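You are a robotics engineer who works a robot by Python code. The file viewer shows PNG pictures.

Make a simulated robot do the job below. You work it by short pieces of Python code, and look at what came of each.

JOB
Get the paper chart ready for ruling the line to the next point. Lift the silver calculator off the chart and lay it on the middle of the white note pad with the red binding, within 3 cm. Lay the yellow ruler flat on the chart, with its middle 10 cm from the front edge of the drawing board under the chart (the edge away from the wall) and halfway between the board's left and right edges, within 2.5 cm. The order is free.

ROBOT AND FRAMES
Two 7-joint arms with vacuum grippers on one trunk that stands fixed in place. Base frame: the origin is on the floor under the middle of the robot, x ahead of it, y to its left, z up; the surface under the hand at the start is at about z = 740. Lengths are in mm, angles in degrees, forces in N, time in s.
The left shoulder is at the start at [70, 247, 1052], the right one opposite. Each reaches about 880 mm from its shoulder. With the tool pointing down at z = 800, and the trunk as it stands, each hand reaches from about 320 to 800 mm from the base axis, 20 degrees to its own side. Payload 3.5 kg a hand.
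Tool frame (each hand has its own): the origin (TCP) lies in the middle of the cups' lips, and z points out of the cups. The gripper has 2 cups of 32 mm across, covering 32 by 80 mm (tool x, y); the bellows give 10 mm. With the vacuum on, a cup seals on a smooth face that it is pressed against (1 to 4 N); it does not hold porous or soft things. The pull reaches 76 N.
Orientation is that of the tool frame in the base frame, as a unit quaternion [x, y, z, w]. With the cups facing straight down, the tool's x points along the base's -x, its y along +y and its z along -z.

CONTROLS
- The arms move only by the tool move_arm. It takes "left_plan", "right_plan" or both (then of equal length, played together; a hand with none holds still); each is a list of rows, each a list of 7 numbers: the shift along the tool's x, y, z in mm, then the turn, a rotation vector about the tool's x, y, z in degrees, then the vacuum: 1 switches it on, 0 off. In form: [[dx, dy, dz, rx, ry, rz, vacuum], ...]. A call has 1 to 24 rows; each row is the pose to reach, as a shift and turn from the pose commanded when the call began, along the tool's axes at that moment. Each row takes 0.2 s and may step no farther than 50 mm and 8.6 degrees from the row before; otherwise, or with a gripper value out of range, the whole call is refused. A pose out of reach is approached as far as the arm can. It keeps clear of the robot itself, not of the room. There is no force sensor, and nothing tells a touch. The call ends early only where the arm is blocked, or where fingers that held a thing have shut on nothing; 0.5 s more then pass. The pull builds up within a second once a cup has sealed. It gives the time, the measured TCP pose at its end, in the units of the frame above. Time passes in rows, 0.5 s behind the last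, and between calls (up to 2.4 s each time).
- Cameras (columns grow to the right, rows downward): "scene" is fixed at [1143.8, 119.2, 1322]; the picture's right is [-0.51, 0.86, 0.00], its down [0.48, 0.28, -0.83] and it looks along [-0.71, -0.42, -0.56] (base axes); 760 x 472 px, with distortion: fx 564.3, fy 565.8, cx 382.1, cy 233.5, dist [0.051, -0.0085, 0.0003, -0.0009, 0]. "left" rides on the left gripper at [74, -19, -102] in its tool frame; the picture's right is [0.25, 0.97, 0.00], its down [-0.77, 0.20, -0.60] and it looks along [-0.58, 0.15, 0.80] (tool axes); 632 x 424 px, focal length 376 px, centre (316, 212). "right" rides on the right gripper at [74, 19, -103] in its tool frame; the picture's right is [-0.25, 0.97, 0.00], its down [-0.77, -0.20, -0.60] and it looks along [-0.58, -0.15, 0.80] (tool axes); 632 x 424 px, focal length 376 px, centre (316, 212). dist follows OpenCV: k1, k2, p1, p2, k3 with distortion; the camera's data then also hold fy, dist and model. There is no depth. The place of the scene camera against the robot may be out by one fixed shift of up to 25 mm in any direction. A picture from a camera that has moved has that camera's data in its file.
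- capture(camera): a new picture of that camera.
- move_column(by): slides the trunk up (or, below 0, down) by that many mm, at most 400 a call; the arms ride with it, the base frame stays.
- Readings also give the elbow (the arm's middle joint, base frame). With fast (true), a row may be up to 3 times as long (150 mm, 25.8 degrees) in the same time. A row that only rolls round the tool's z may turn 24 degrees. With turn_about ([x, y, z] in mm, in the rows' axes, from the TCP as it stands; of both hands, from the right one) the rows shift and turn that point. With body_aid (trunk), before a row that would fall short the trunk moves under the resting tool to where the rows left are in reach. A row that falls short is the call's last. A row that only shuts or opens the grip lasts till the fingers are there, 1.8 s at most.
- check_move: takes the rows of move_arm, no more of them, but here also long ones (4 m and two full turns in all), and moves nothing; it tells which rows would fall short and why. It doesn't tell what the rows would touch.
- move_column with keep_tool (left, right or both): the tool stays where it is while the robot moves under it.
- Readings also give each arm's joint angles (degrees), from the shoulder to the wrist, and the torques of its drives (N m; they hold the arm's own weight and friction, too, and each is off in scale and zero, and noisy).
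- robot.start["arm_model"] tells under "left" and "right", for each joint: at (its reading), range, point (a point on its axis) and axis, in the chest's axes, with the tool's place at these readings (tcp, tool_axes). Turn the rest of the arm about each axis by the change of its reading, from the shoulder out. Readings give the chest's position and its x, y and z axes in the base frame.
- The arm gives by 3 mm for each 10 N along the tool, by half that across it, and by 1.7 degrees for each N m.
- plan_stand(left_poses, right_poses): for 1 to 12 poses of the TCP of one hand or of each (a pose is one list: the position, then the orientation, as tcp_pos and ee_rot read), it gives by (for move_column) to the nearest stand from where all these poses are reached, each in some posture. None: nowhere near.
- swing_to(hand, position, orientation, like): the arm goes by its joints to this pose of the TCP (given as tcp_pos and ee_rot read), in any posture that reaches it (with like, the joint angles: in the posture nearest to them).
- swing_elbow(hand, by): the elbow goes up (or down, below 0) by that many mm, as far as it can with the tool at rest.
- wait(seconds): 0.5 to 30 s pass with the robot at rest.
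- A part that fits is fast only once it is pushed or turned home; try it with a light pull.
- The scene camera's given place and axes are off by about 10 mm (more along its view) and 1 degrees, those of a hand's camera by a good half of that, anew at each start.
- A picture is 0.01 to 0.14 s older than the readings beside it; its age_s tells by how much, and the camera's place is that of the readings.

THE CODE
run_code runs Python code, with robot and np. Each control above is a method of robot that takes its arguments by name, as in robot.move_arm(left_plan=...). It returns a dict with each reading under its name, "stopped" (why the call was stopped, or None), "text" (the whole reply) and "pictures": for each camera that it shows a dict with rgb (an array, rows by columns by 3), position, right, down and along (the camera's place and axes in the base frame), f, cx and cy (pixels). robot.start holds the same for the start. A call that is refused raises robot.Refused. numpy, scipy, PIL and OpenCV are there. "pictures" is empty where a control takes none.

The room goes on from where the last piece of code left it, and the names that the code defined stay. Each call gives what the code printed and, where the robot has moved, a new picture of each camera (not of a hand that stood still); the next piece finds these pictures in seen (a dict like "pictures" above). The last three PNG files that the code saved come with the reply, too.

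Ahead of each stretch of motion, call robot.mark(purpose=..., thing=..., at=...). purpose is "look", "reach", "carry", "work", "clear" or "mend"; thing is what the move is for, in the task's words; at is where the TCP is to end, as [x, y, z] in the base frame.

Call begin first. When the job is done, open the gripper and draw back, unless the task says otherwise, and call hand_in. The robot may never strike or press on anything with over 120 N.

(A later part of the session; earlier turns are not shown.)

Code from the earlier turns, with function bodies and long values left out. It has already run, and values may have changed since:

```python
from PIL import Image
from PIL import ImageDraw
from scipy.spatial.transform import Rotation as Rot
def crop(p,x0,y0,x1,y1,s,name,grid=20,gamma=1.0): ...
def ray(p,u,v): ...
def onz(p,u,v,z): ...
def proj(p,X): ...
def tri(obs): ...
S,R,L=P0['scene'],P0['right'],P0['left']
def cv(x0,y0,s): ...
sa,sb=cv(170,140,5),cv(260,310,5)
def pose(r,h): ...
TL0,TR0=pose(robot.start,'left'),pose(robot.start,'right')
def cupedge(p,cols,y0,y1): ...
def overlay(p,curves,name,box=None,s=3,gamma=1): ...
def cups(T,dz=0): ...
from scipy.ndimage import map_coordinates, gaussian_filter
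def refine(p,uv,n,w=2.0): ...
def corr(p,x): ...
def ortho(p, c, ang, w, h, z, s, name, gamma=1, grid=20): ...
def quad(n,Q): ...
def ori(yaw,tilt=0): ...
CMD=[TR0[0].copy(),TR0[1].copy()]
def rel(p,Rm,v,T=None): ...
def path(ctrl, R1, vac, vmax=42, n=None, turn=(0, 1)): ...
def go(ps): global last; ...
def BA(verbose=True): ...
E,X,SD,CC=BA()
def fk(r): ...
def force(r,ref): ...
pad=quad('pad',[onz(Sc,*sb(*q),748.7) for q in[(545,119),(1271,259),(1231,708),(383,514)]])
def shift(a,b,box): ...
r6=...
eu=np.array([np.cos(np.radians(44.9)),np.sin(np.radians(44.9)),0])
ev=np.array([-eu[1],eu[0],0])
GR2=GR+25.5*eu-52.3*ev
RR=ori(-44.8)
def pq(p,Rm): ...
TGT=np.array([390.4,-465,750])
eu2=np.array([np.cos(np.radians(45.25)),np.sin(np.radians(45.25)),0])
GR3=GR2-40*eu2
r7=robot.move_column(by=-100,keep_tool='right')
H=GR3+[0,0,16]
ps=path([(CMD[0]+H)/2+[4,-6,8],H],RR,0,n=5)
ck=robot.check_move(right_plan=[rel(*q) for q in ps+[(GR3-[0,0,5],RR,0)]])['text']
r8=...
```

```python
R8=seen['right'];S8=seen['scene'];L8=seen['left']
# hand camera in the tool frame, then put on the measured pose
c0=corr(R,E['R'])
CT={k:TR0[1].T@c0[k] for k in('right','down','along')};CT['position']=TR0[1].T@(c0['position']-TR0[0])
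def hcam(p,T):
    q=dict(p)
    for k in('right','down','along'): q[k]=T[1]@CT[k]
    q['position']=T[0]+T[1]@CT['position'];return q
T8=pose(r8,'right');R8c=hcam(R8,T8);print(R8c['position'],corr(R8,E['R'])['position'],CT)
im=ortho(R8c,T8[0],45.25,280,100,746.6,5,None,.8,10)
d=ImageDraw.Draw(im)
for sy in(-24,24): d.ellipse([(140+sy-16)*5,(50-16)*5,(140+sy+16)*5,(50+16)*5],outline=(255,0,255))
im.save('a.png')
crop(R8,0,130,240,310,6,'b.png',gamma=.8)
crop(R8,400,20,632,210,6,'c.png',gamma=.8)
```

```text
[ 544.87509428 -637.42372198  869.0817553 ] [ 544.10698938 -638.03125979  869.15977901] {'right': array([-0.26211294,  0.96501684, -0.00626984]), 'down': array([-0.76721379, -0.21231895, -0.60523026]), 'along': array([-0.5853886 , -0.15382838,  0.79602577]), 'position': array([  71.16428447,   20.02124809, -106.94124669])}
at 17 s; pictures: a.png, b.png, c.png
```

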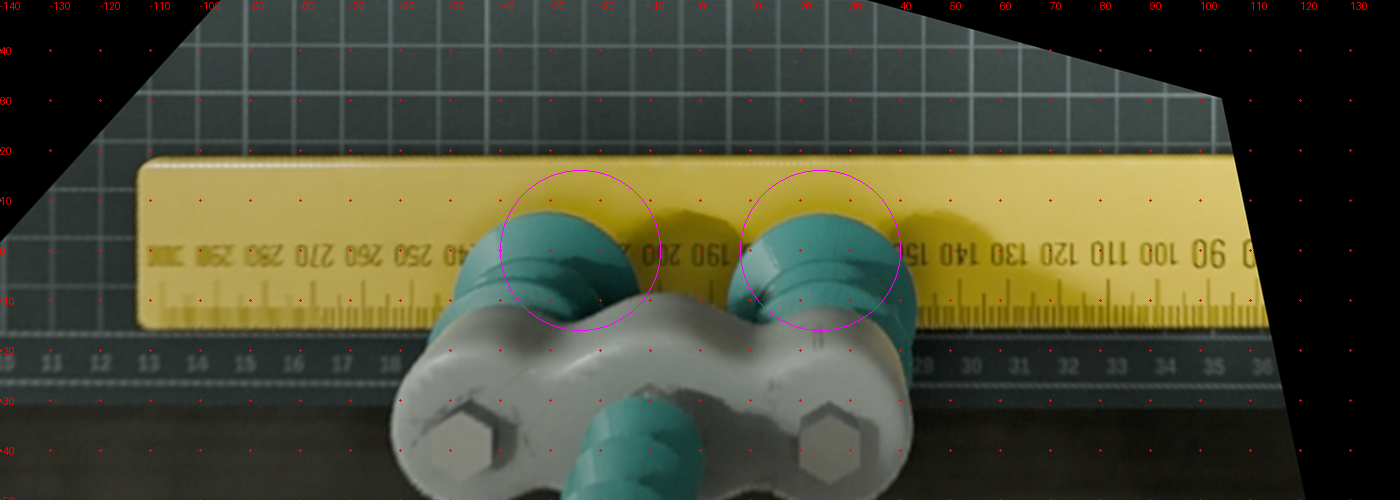

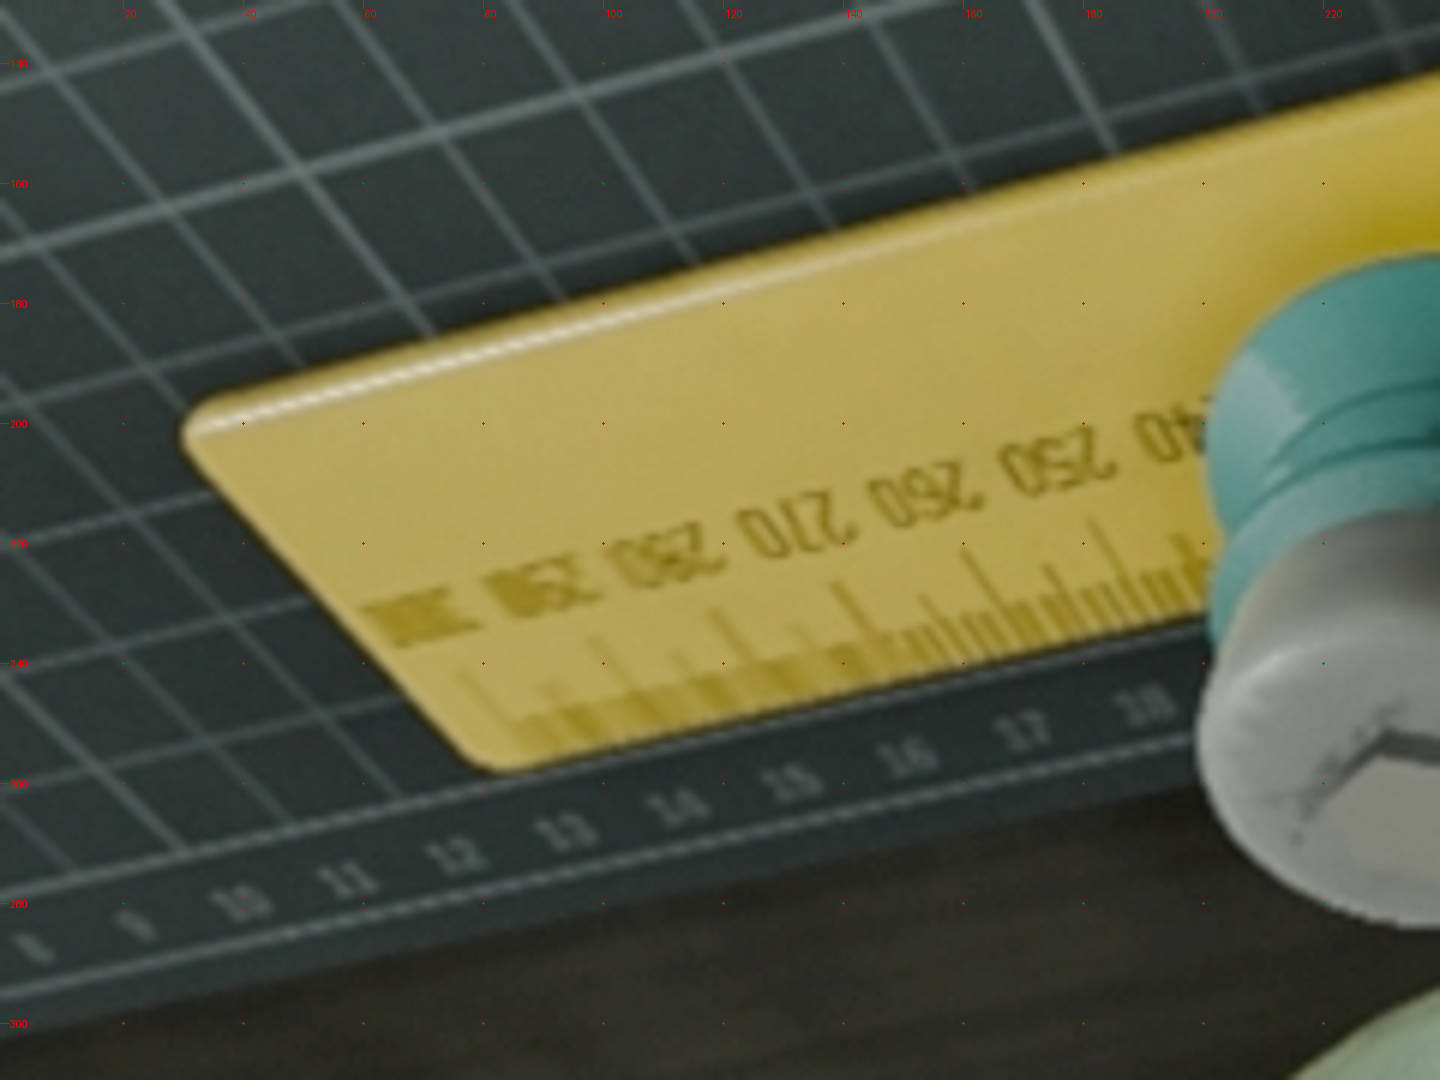

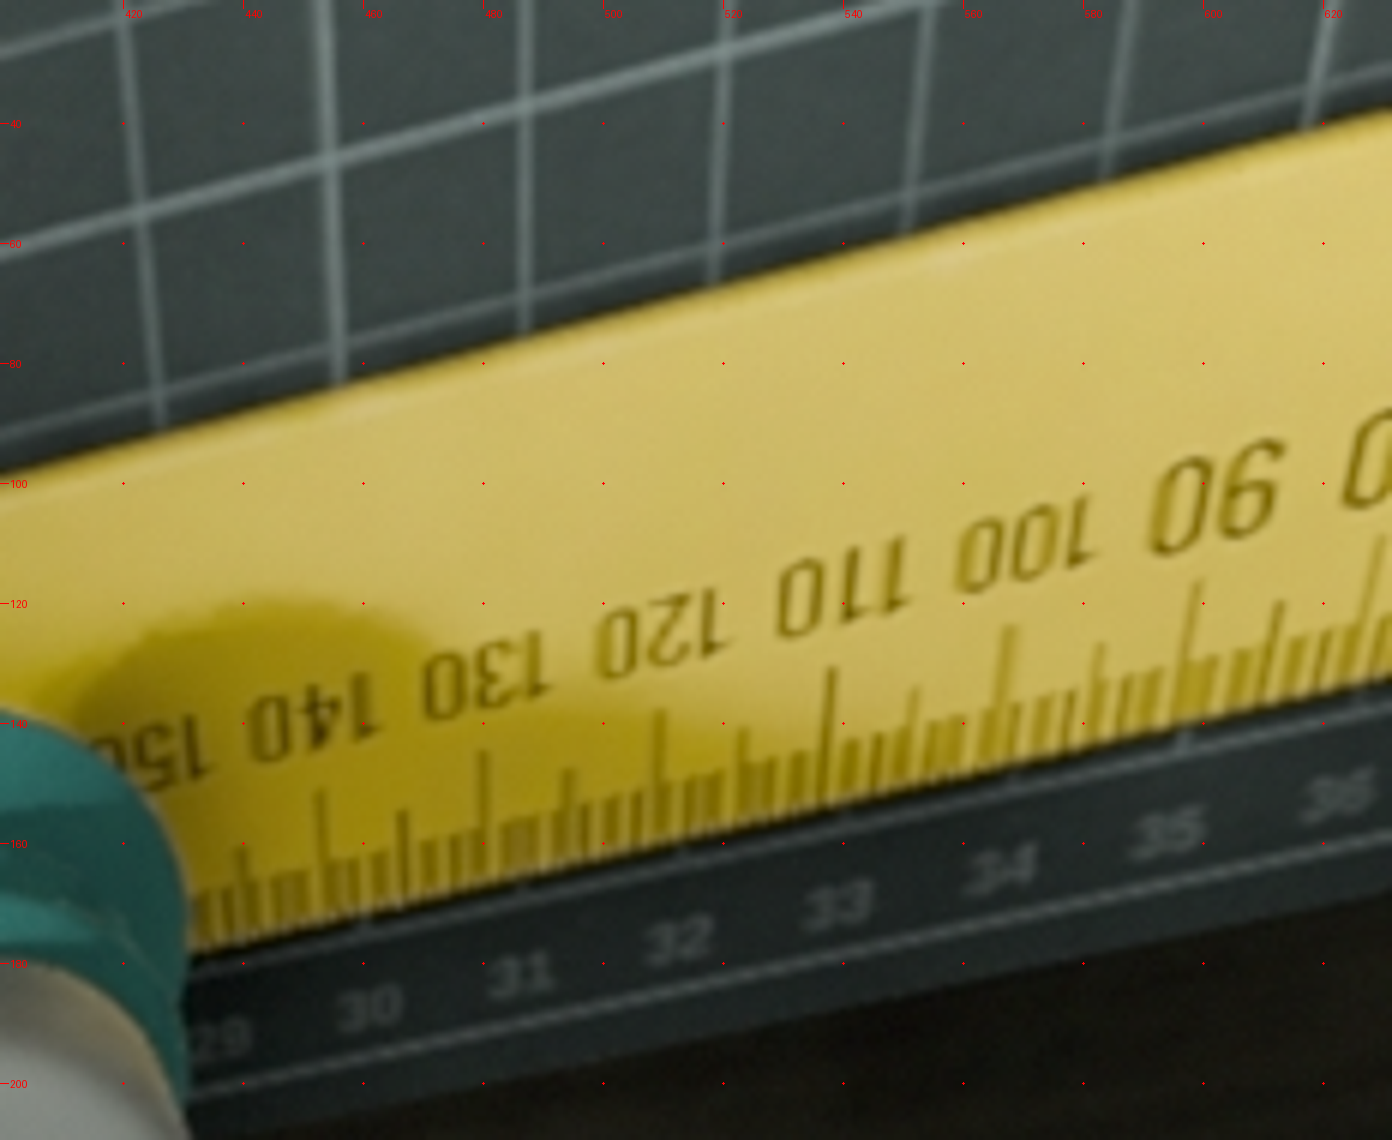

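```python
Gd=CMD[0]+0.9*ev-[0,0,19.5]
robot.mark(purpose='reach',thing='yellow ruler',at=Gd.tolist())
r9=go([(Gd+[0,0,11],RR,0),(Gd+[0,0,4],RR,0),(Gd,RR,1)]);print(force(r9,r8))
```

```text
t: 17.8
left_tcp_pos: [455.3, -51.8, 876.9]
left_ee_rot: [-0.001, 1.0, 0.0, 0.001]
left_joint angles: [138.7, -5.3, 61.2, 94.3, 51.5, -45.8, 13.1]
left_joint torques: [16.36, 8.21, 3.54, -5.86, -0.12, -0.02, -0.03]
left_elbow: [313.3, 187.3, 1208.0]
right_tcp_pos: [580.3, -701.5, 743.5]
right_ee_rot: [0.382, 0.924, 0.001, 0.002]
right_joint angles: [107.0, 40.4, -9.8, 30.0, 3.9, -72.7, -0.1]
right_joint torques: [-17.77, 6.0, 1.34, 17.81, -0.05, 0.13, -0.09]
right_elbow: [334.7, -482.8, 1003.4]
right joints allow a turn about the tool's z of: [190.0, -200.0]
trunk travel left (down, up): [-448.0, 392.0]
chest position: [-0.6, 0.5, 953.3]
chest axes: [[1.0, 0.0, 0.0001], [0.0, 1.0, -0.0005], [-0.0001, 0.0005, 1.0]]
stopped None cmd [ 580.  -702.2  743.1]
(array([-0.2,  0.9, 78.9]), array([ 0.06,  0.07,  0.08,  0.07, -0.06,  0.05, -0.02]))
at 18 s; pictures: scene, right
```

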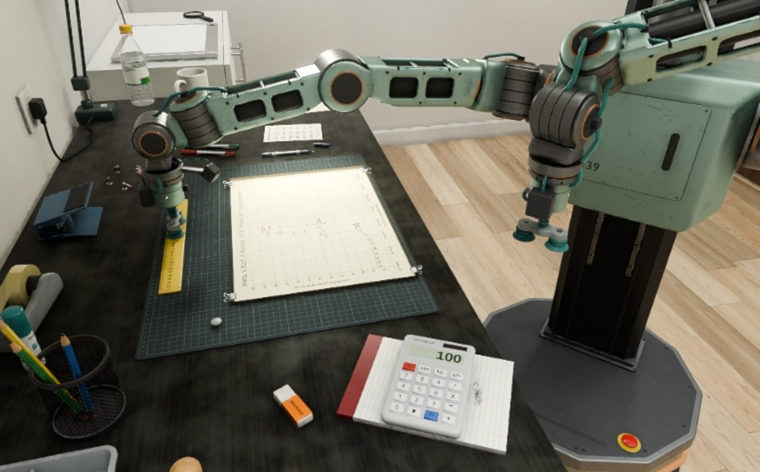

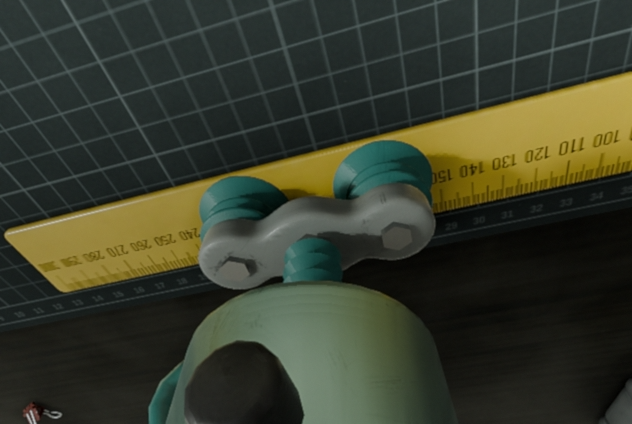

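```python
R9=seen['right'];S9=seen['scene'];S9c=corr(S9,E['S'])
board=quad('board',[onz(S9c,*sa(*q),747.8) for q in[(1232,677),(967,127),(299,191),(321,808)]])
bu=(board[0]-board[1])+(board[3]-board[2]);bu/=np.linalg.norm(bu);bw=np.array([bu[1],-bu[0],0])
fm=(board[0]+board[1])/2;bc=board.mean(0)
M=fm+100*bw;M+=bu*((bc-M)@bu)
ang=np.degrees(np.arctan2(bu[1],bu[0]));print(M,ang)
Pt=M-42.3*bu;Pt[2]=749.0;RT=ori(-44.8+(ang-45.3))
def rect(c,u,a,b):
    w=np.array([u[1],-u[0],0]);return np.array([c+i*a*u+j*b*w for i,j in[(1,1),(1,-1),(-1,-1),(-1,1),(1,1)]])
overlay(S9c,[np.r_[board,board[:1]],rect(M,bu,155,17),M],'a.png',(130,140,450,340),4)
A=Pt+[0,0,7]
ps=path([CMD[0]+[-4,4,95],A+[0,0,75],A],RT,1,vmax=40)
ps=ps[:-1]+[(Pt+[0,0,3.5],RT,1),(Pt,RT,1)]
print(len(ps),np.array([q[0] for q in ps]).round(0))
print(robot.check_move(right_plan=[rel(*q) for q in ps])['text'])
```

```text
board [[471.5, -240.9, 747.8], [164.8, -547.7, 747.8], [376.6, -761.7, 747.8], [684.0, -453.5, 747.8]] centre [ 424.2 -501.   747.8]
    433.8 -135.0
    301.0 -45.3
    435.3 45.1
    300.6 135.0
[ 388.5404926  -465.35045258  747.8       ] 45.03870239776462
15 [[ 580. -702.  748.]
 [ 576. -698.  762.]
 [ 566. -689.  779.]
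 [ 548. -672.  793.]
 [ 525. -651.  804.]
 [ 499. -627.  810.]
 [ 472. -601.  813.]
 [ 444. -575.  812.]
 [ 418. -551.  808.]
 [ 395. -529.  800.]
 [ 376. -511.  788.]
 [ 363. -500.  774.]
 [ 359. -496.  761.]
 [ 359. -495.  752.]
 [ 359. -495.  749.]]
every row is in reach
at 18 s; pictures: scene, a.png
```

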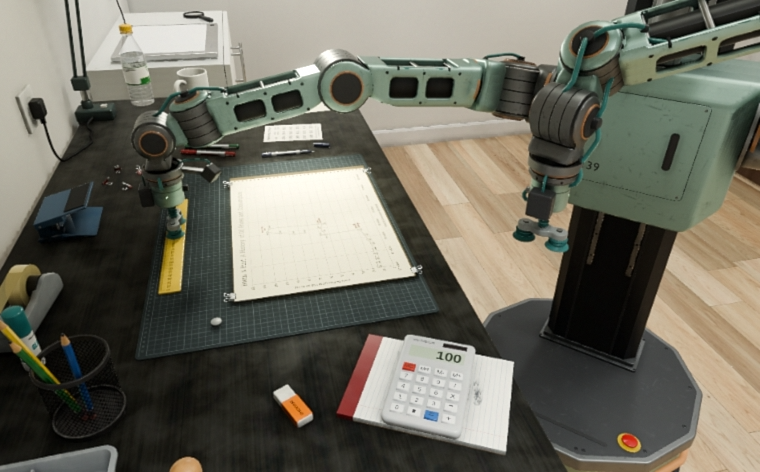

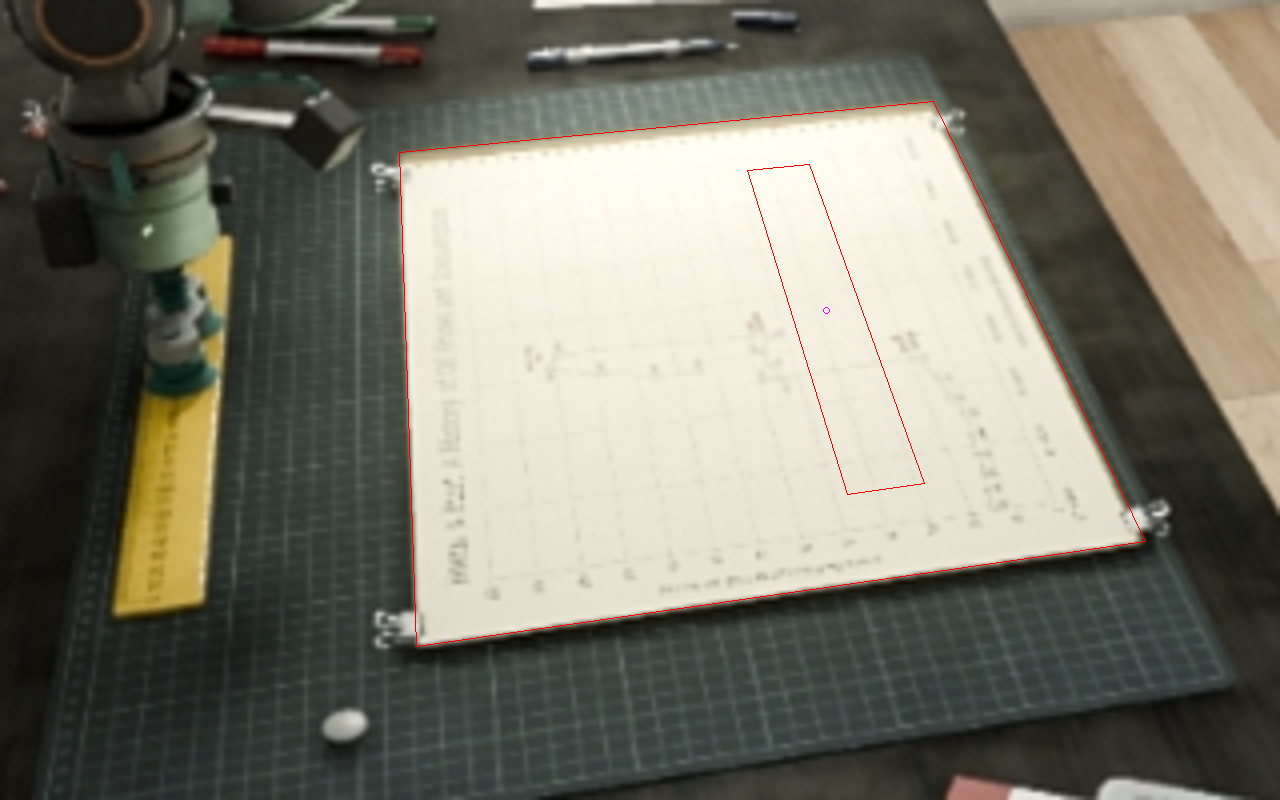

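```python
robot.mark(purpose='carry',thing='yellow ruler',at=Pt.tolist())
r10=go(ps)
```

```text
t: 21.0
left_tcp_pos: [455.2, -52.1, 876.9]
left_ee_rot: [-0.001, 1.0, 0.0, 0.001]
left_joint angles: [138.7, -5.3, 61.2, 94.3, 51.4, -45.8, 13.1]
left_joint torques: [16.31, 7.9, 3.6, -5.74, -0.23, -0.05, -0.01]
left_elbow: [313.3, 187.3, 1208.0]
right_tcp_pos: [358.5, -493.6, 749.8]
right_ee_rot: [0.386, 0.922, 0.0, 0.0]
right_joint angles: [158.7, 28.3, -29.4, 123.9, 12.8, -22.5, 2.0]
right_joint torques: [-10.09, 7.71, -1.39, 8.73, 0.15, 0.11, -0.05]
right_elbow: [206.9, -433.6, 1229.0]
right joints allow a turn about the tool's z of: [170.0, -180.0]
trunk travel left (down, up): [-448.0, 392.0]
chest position: [-0.7, 0.2, 953.3]
chest axes: [[1.0, 0.0, 0.0003], [0.0, 1.0, -0.0002], [-0.0003, 0.0002, 1.0]]
stopped None cmd [ 358.7 -495.3  749. ]
at 21 s; pictures: scene, right
```

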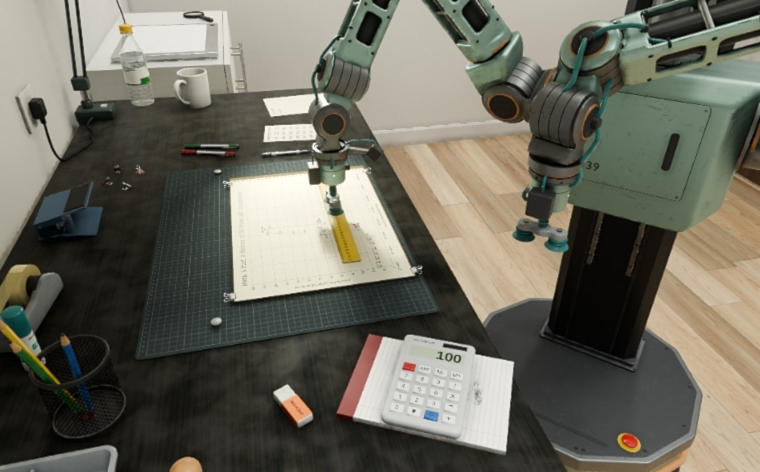

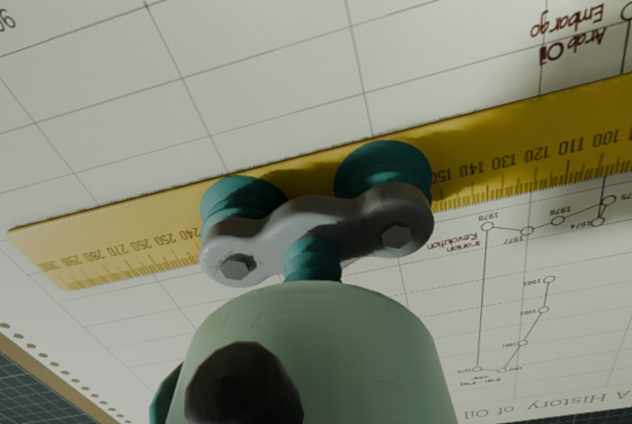

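```python
U=Pt+[0,0,170]
robot.mark(purpose='clear',thing='yellow ruler',at=U.tolist())
r11=go([(Pt,RT,0)])
f=force(r11,r10)[0];print(f)
if f[2]<-50:
    r12=go(path([U],RT,0,vmax=42))
```

```text
t: 21.8
left_tcp_pos: [455.4, -52.1, 876.7]
left_ee_rot: [-0.001, 1.0, 0.0, 0.001]
left_joint angles: [138.7, -5.3, 61.2, 94.3, 51.5, -45.8, 13.1]
left_joint torques: [16.71, 7.57, 3.42, -5.77, -0.18, 0.0, 0.07]
left_elbow: [313.3, 187.3, 1208.0]
right_tcp_pos: [357.9, -493.8, 749.1]
right_ee_rot: [0.386, 0.922, 0.001, 0.001]
right_joint angles: [158.6, 28.4, -29.4, 123.8, 12.8, -22.4, 2.0]
right_joint torques: [13.21, -9.89, 2.79, -4.47, 0.01, 0.0, -0.07]
right_elbow: [206.9, -433.6, 1229.0]
right joints allow a turn about the tool's z of: [170.0, -180.0]
trunk travel left (down, up): [-448.0, 392.0]
chest position: [-0.6, 0.1, 953.3]
chest axes: [[1.0, 0.0, 0.0001], [0.0, 1.0, -0.0001], [-0.0001, 0.0001, 1.0]]
stopped None cmd [ 358.7 -495.3  749. ]
[ -1.    1.4 -78.3]
t: 23.6
left_tcp_pos: [455.6, -52.3, 876.6]
left_ee_rot: [-0.001, 1.0, 0.0, 0.001]
left_joint angles: [138.8, -5.3, 61.2, 94.3, 51.5, -45.9, 13.1]
left_joint torques: [16.62, 8.47, 3.59, -5.89, -0.22, 0.01, -0.01]
left_elbow: [313.3, 187.3, 1208.0]
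right_tcp_pos: [357.9, -493.0, 916.7]
right_ee_rot: [0.386, 0.922, 0.0, 0.001]
right_joint angles: [166.0, 2.1, -47.9, 117.9, -14.4, -50.1, 9.3]
right_joint torques: [12.54, -5.98, 0.54, -7.32, 0.08, -0.05, -0.05]
right_elbow: [182.8, -282.7, 1292.6]
right joints allow a turn about the tool's z of: [160.0, -190.0]
trunk travel left (down, up): [-448.0, 392.0]
chest position: [-1.2, -0.4, 952.9]
chest axes: [[1.0, 0.0, -0.0002], [0.0, 1.0, 0.0], [0.0002, 0.0, 1.0]]
stopped None cmd [ 358.7 -495.3  919. ]
at 24 s; pictures: scene, right
```

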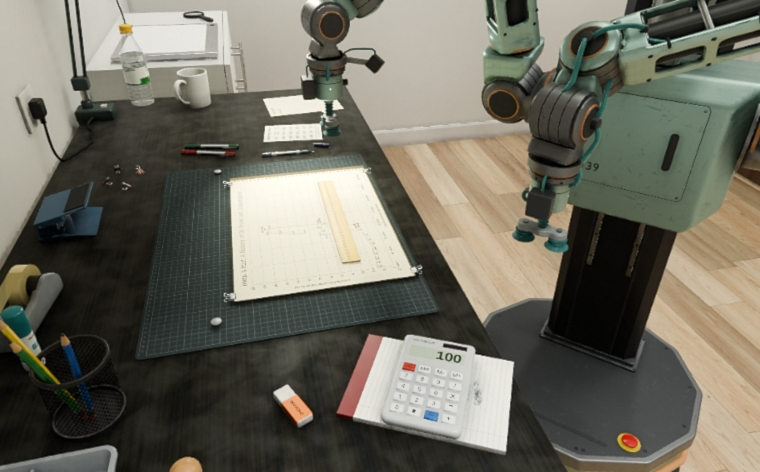

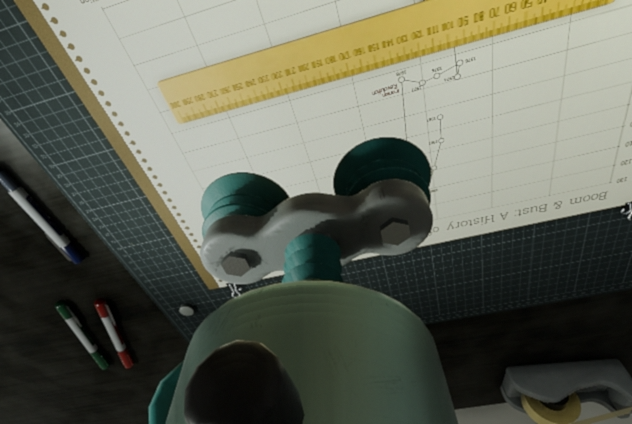

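```python
SF=seen['scene'];SFc=corr(SF,E['S'])
ortho(SFc,M,ang,500,440,749.5,3,'a.png',1.8,20)
ortho(SFc,pad.mean(0),106.6,260,200,764,4,'b.png',1.8,10)
dd=np.abs(gaussian_filter(SF['rgb'].astype(float)-S['rgb'],(1,1,0))).max(2)
Image.fromarray(np.clip(dd*4,0,255).astype(np.uint8)).resize((1520,944)).save('c.png')
```

```text
at 24 s; pictures: a.png, b.png, c.png
```

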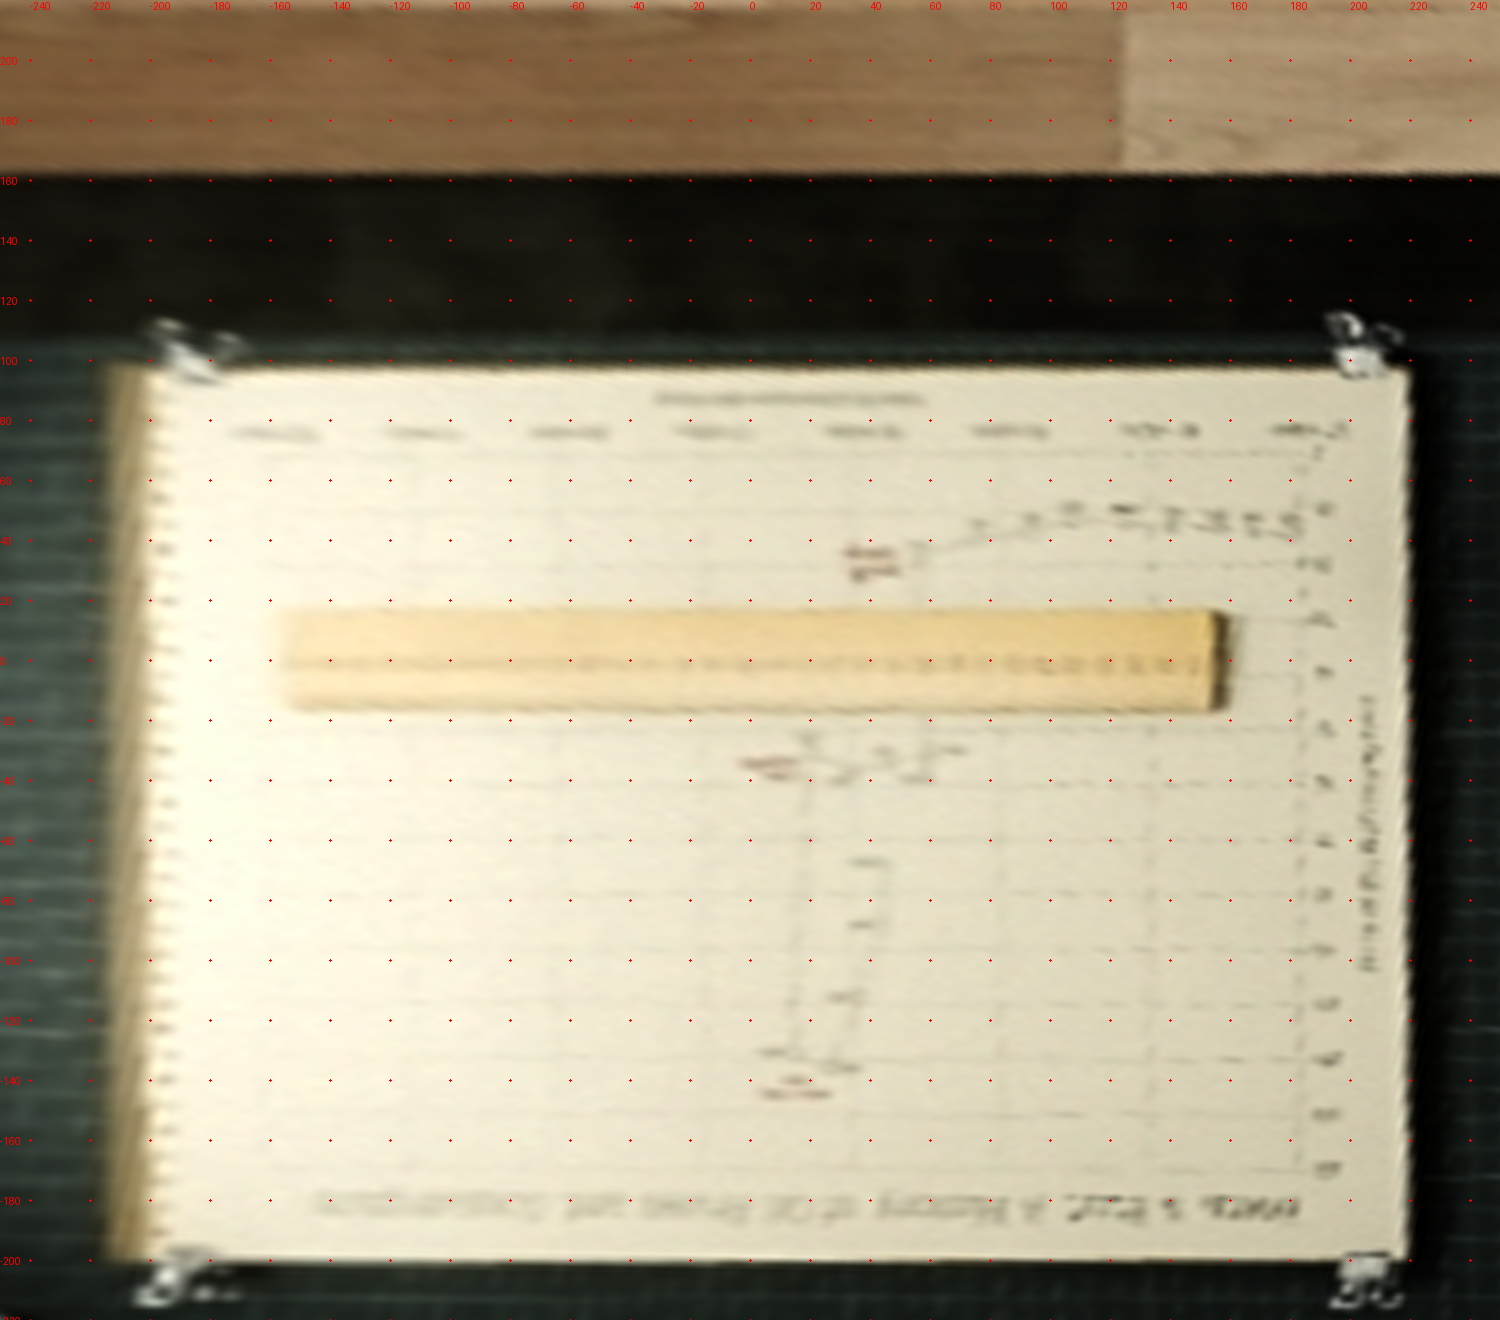

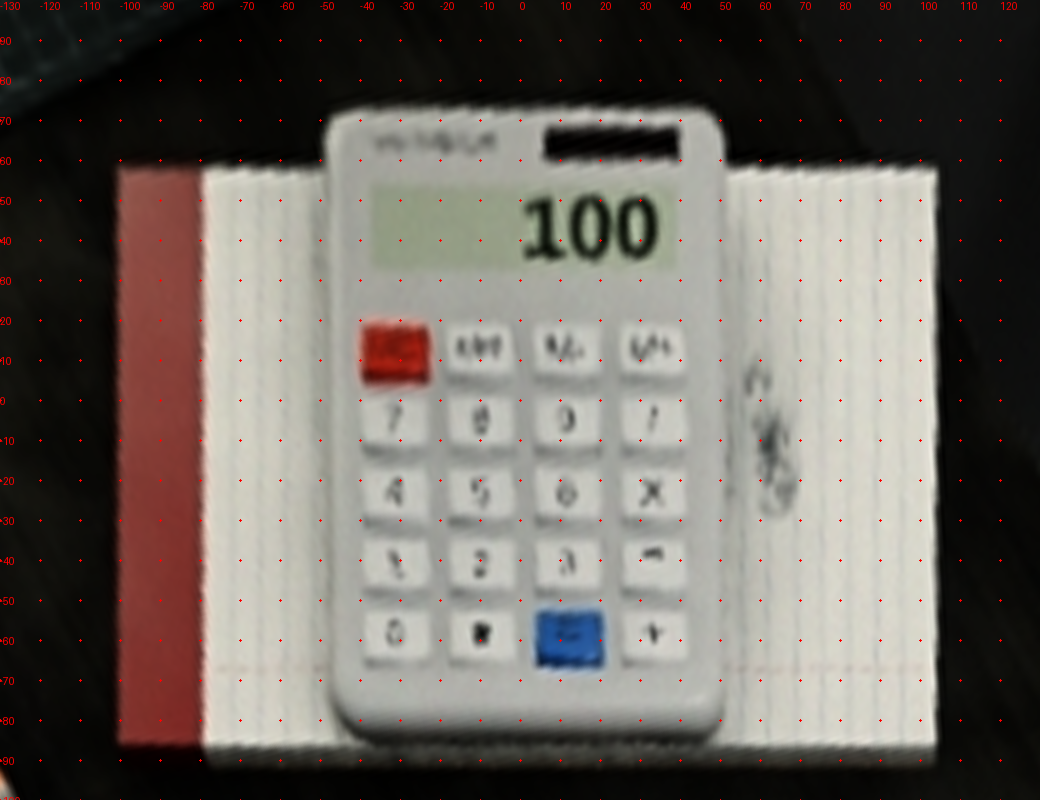

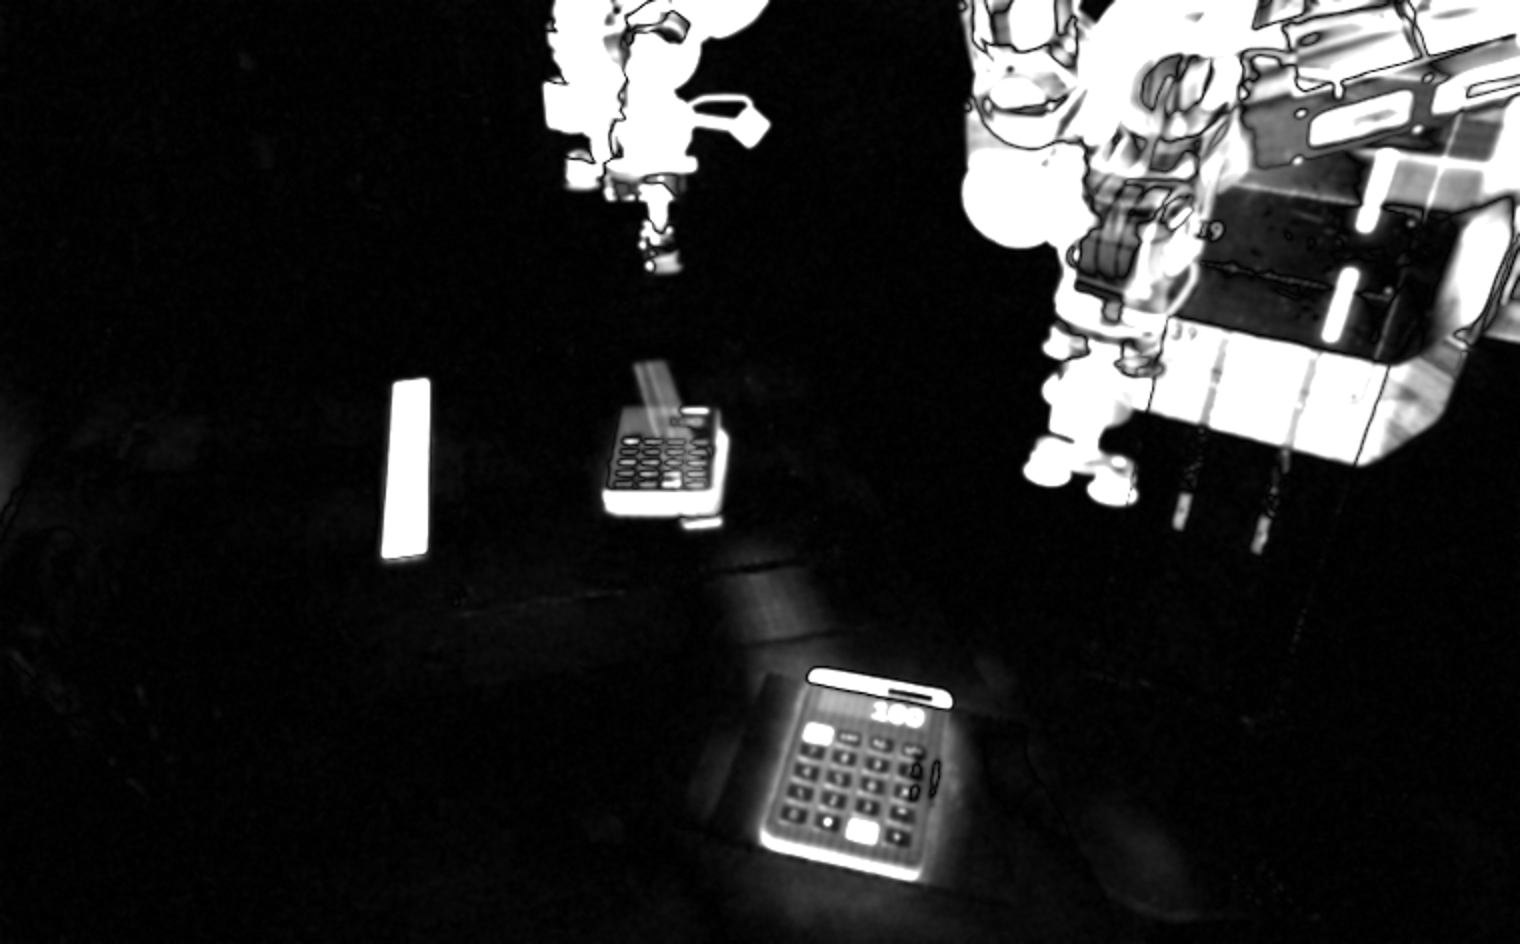

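Request:
hand_in()

```text
Handed in.
```

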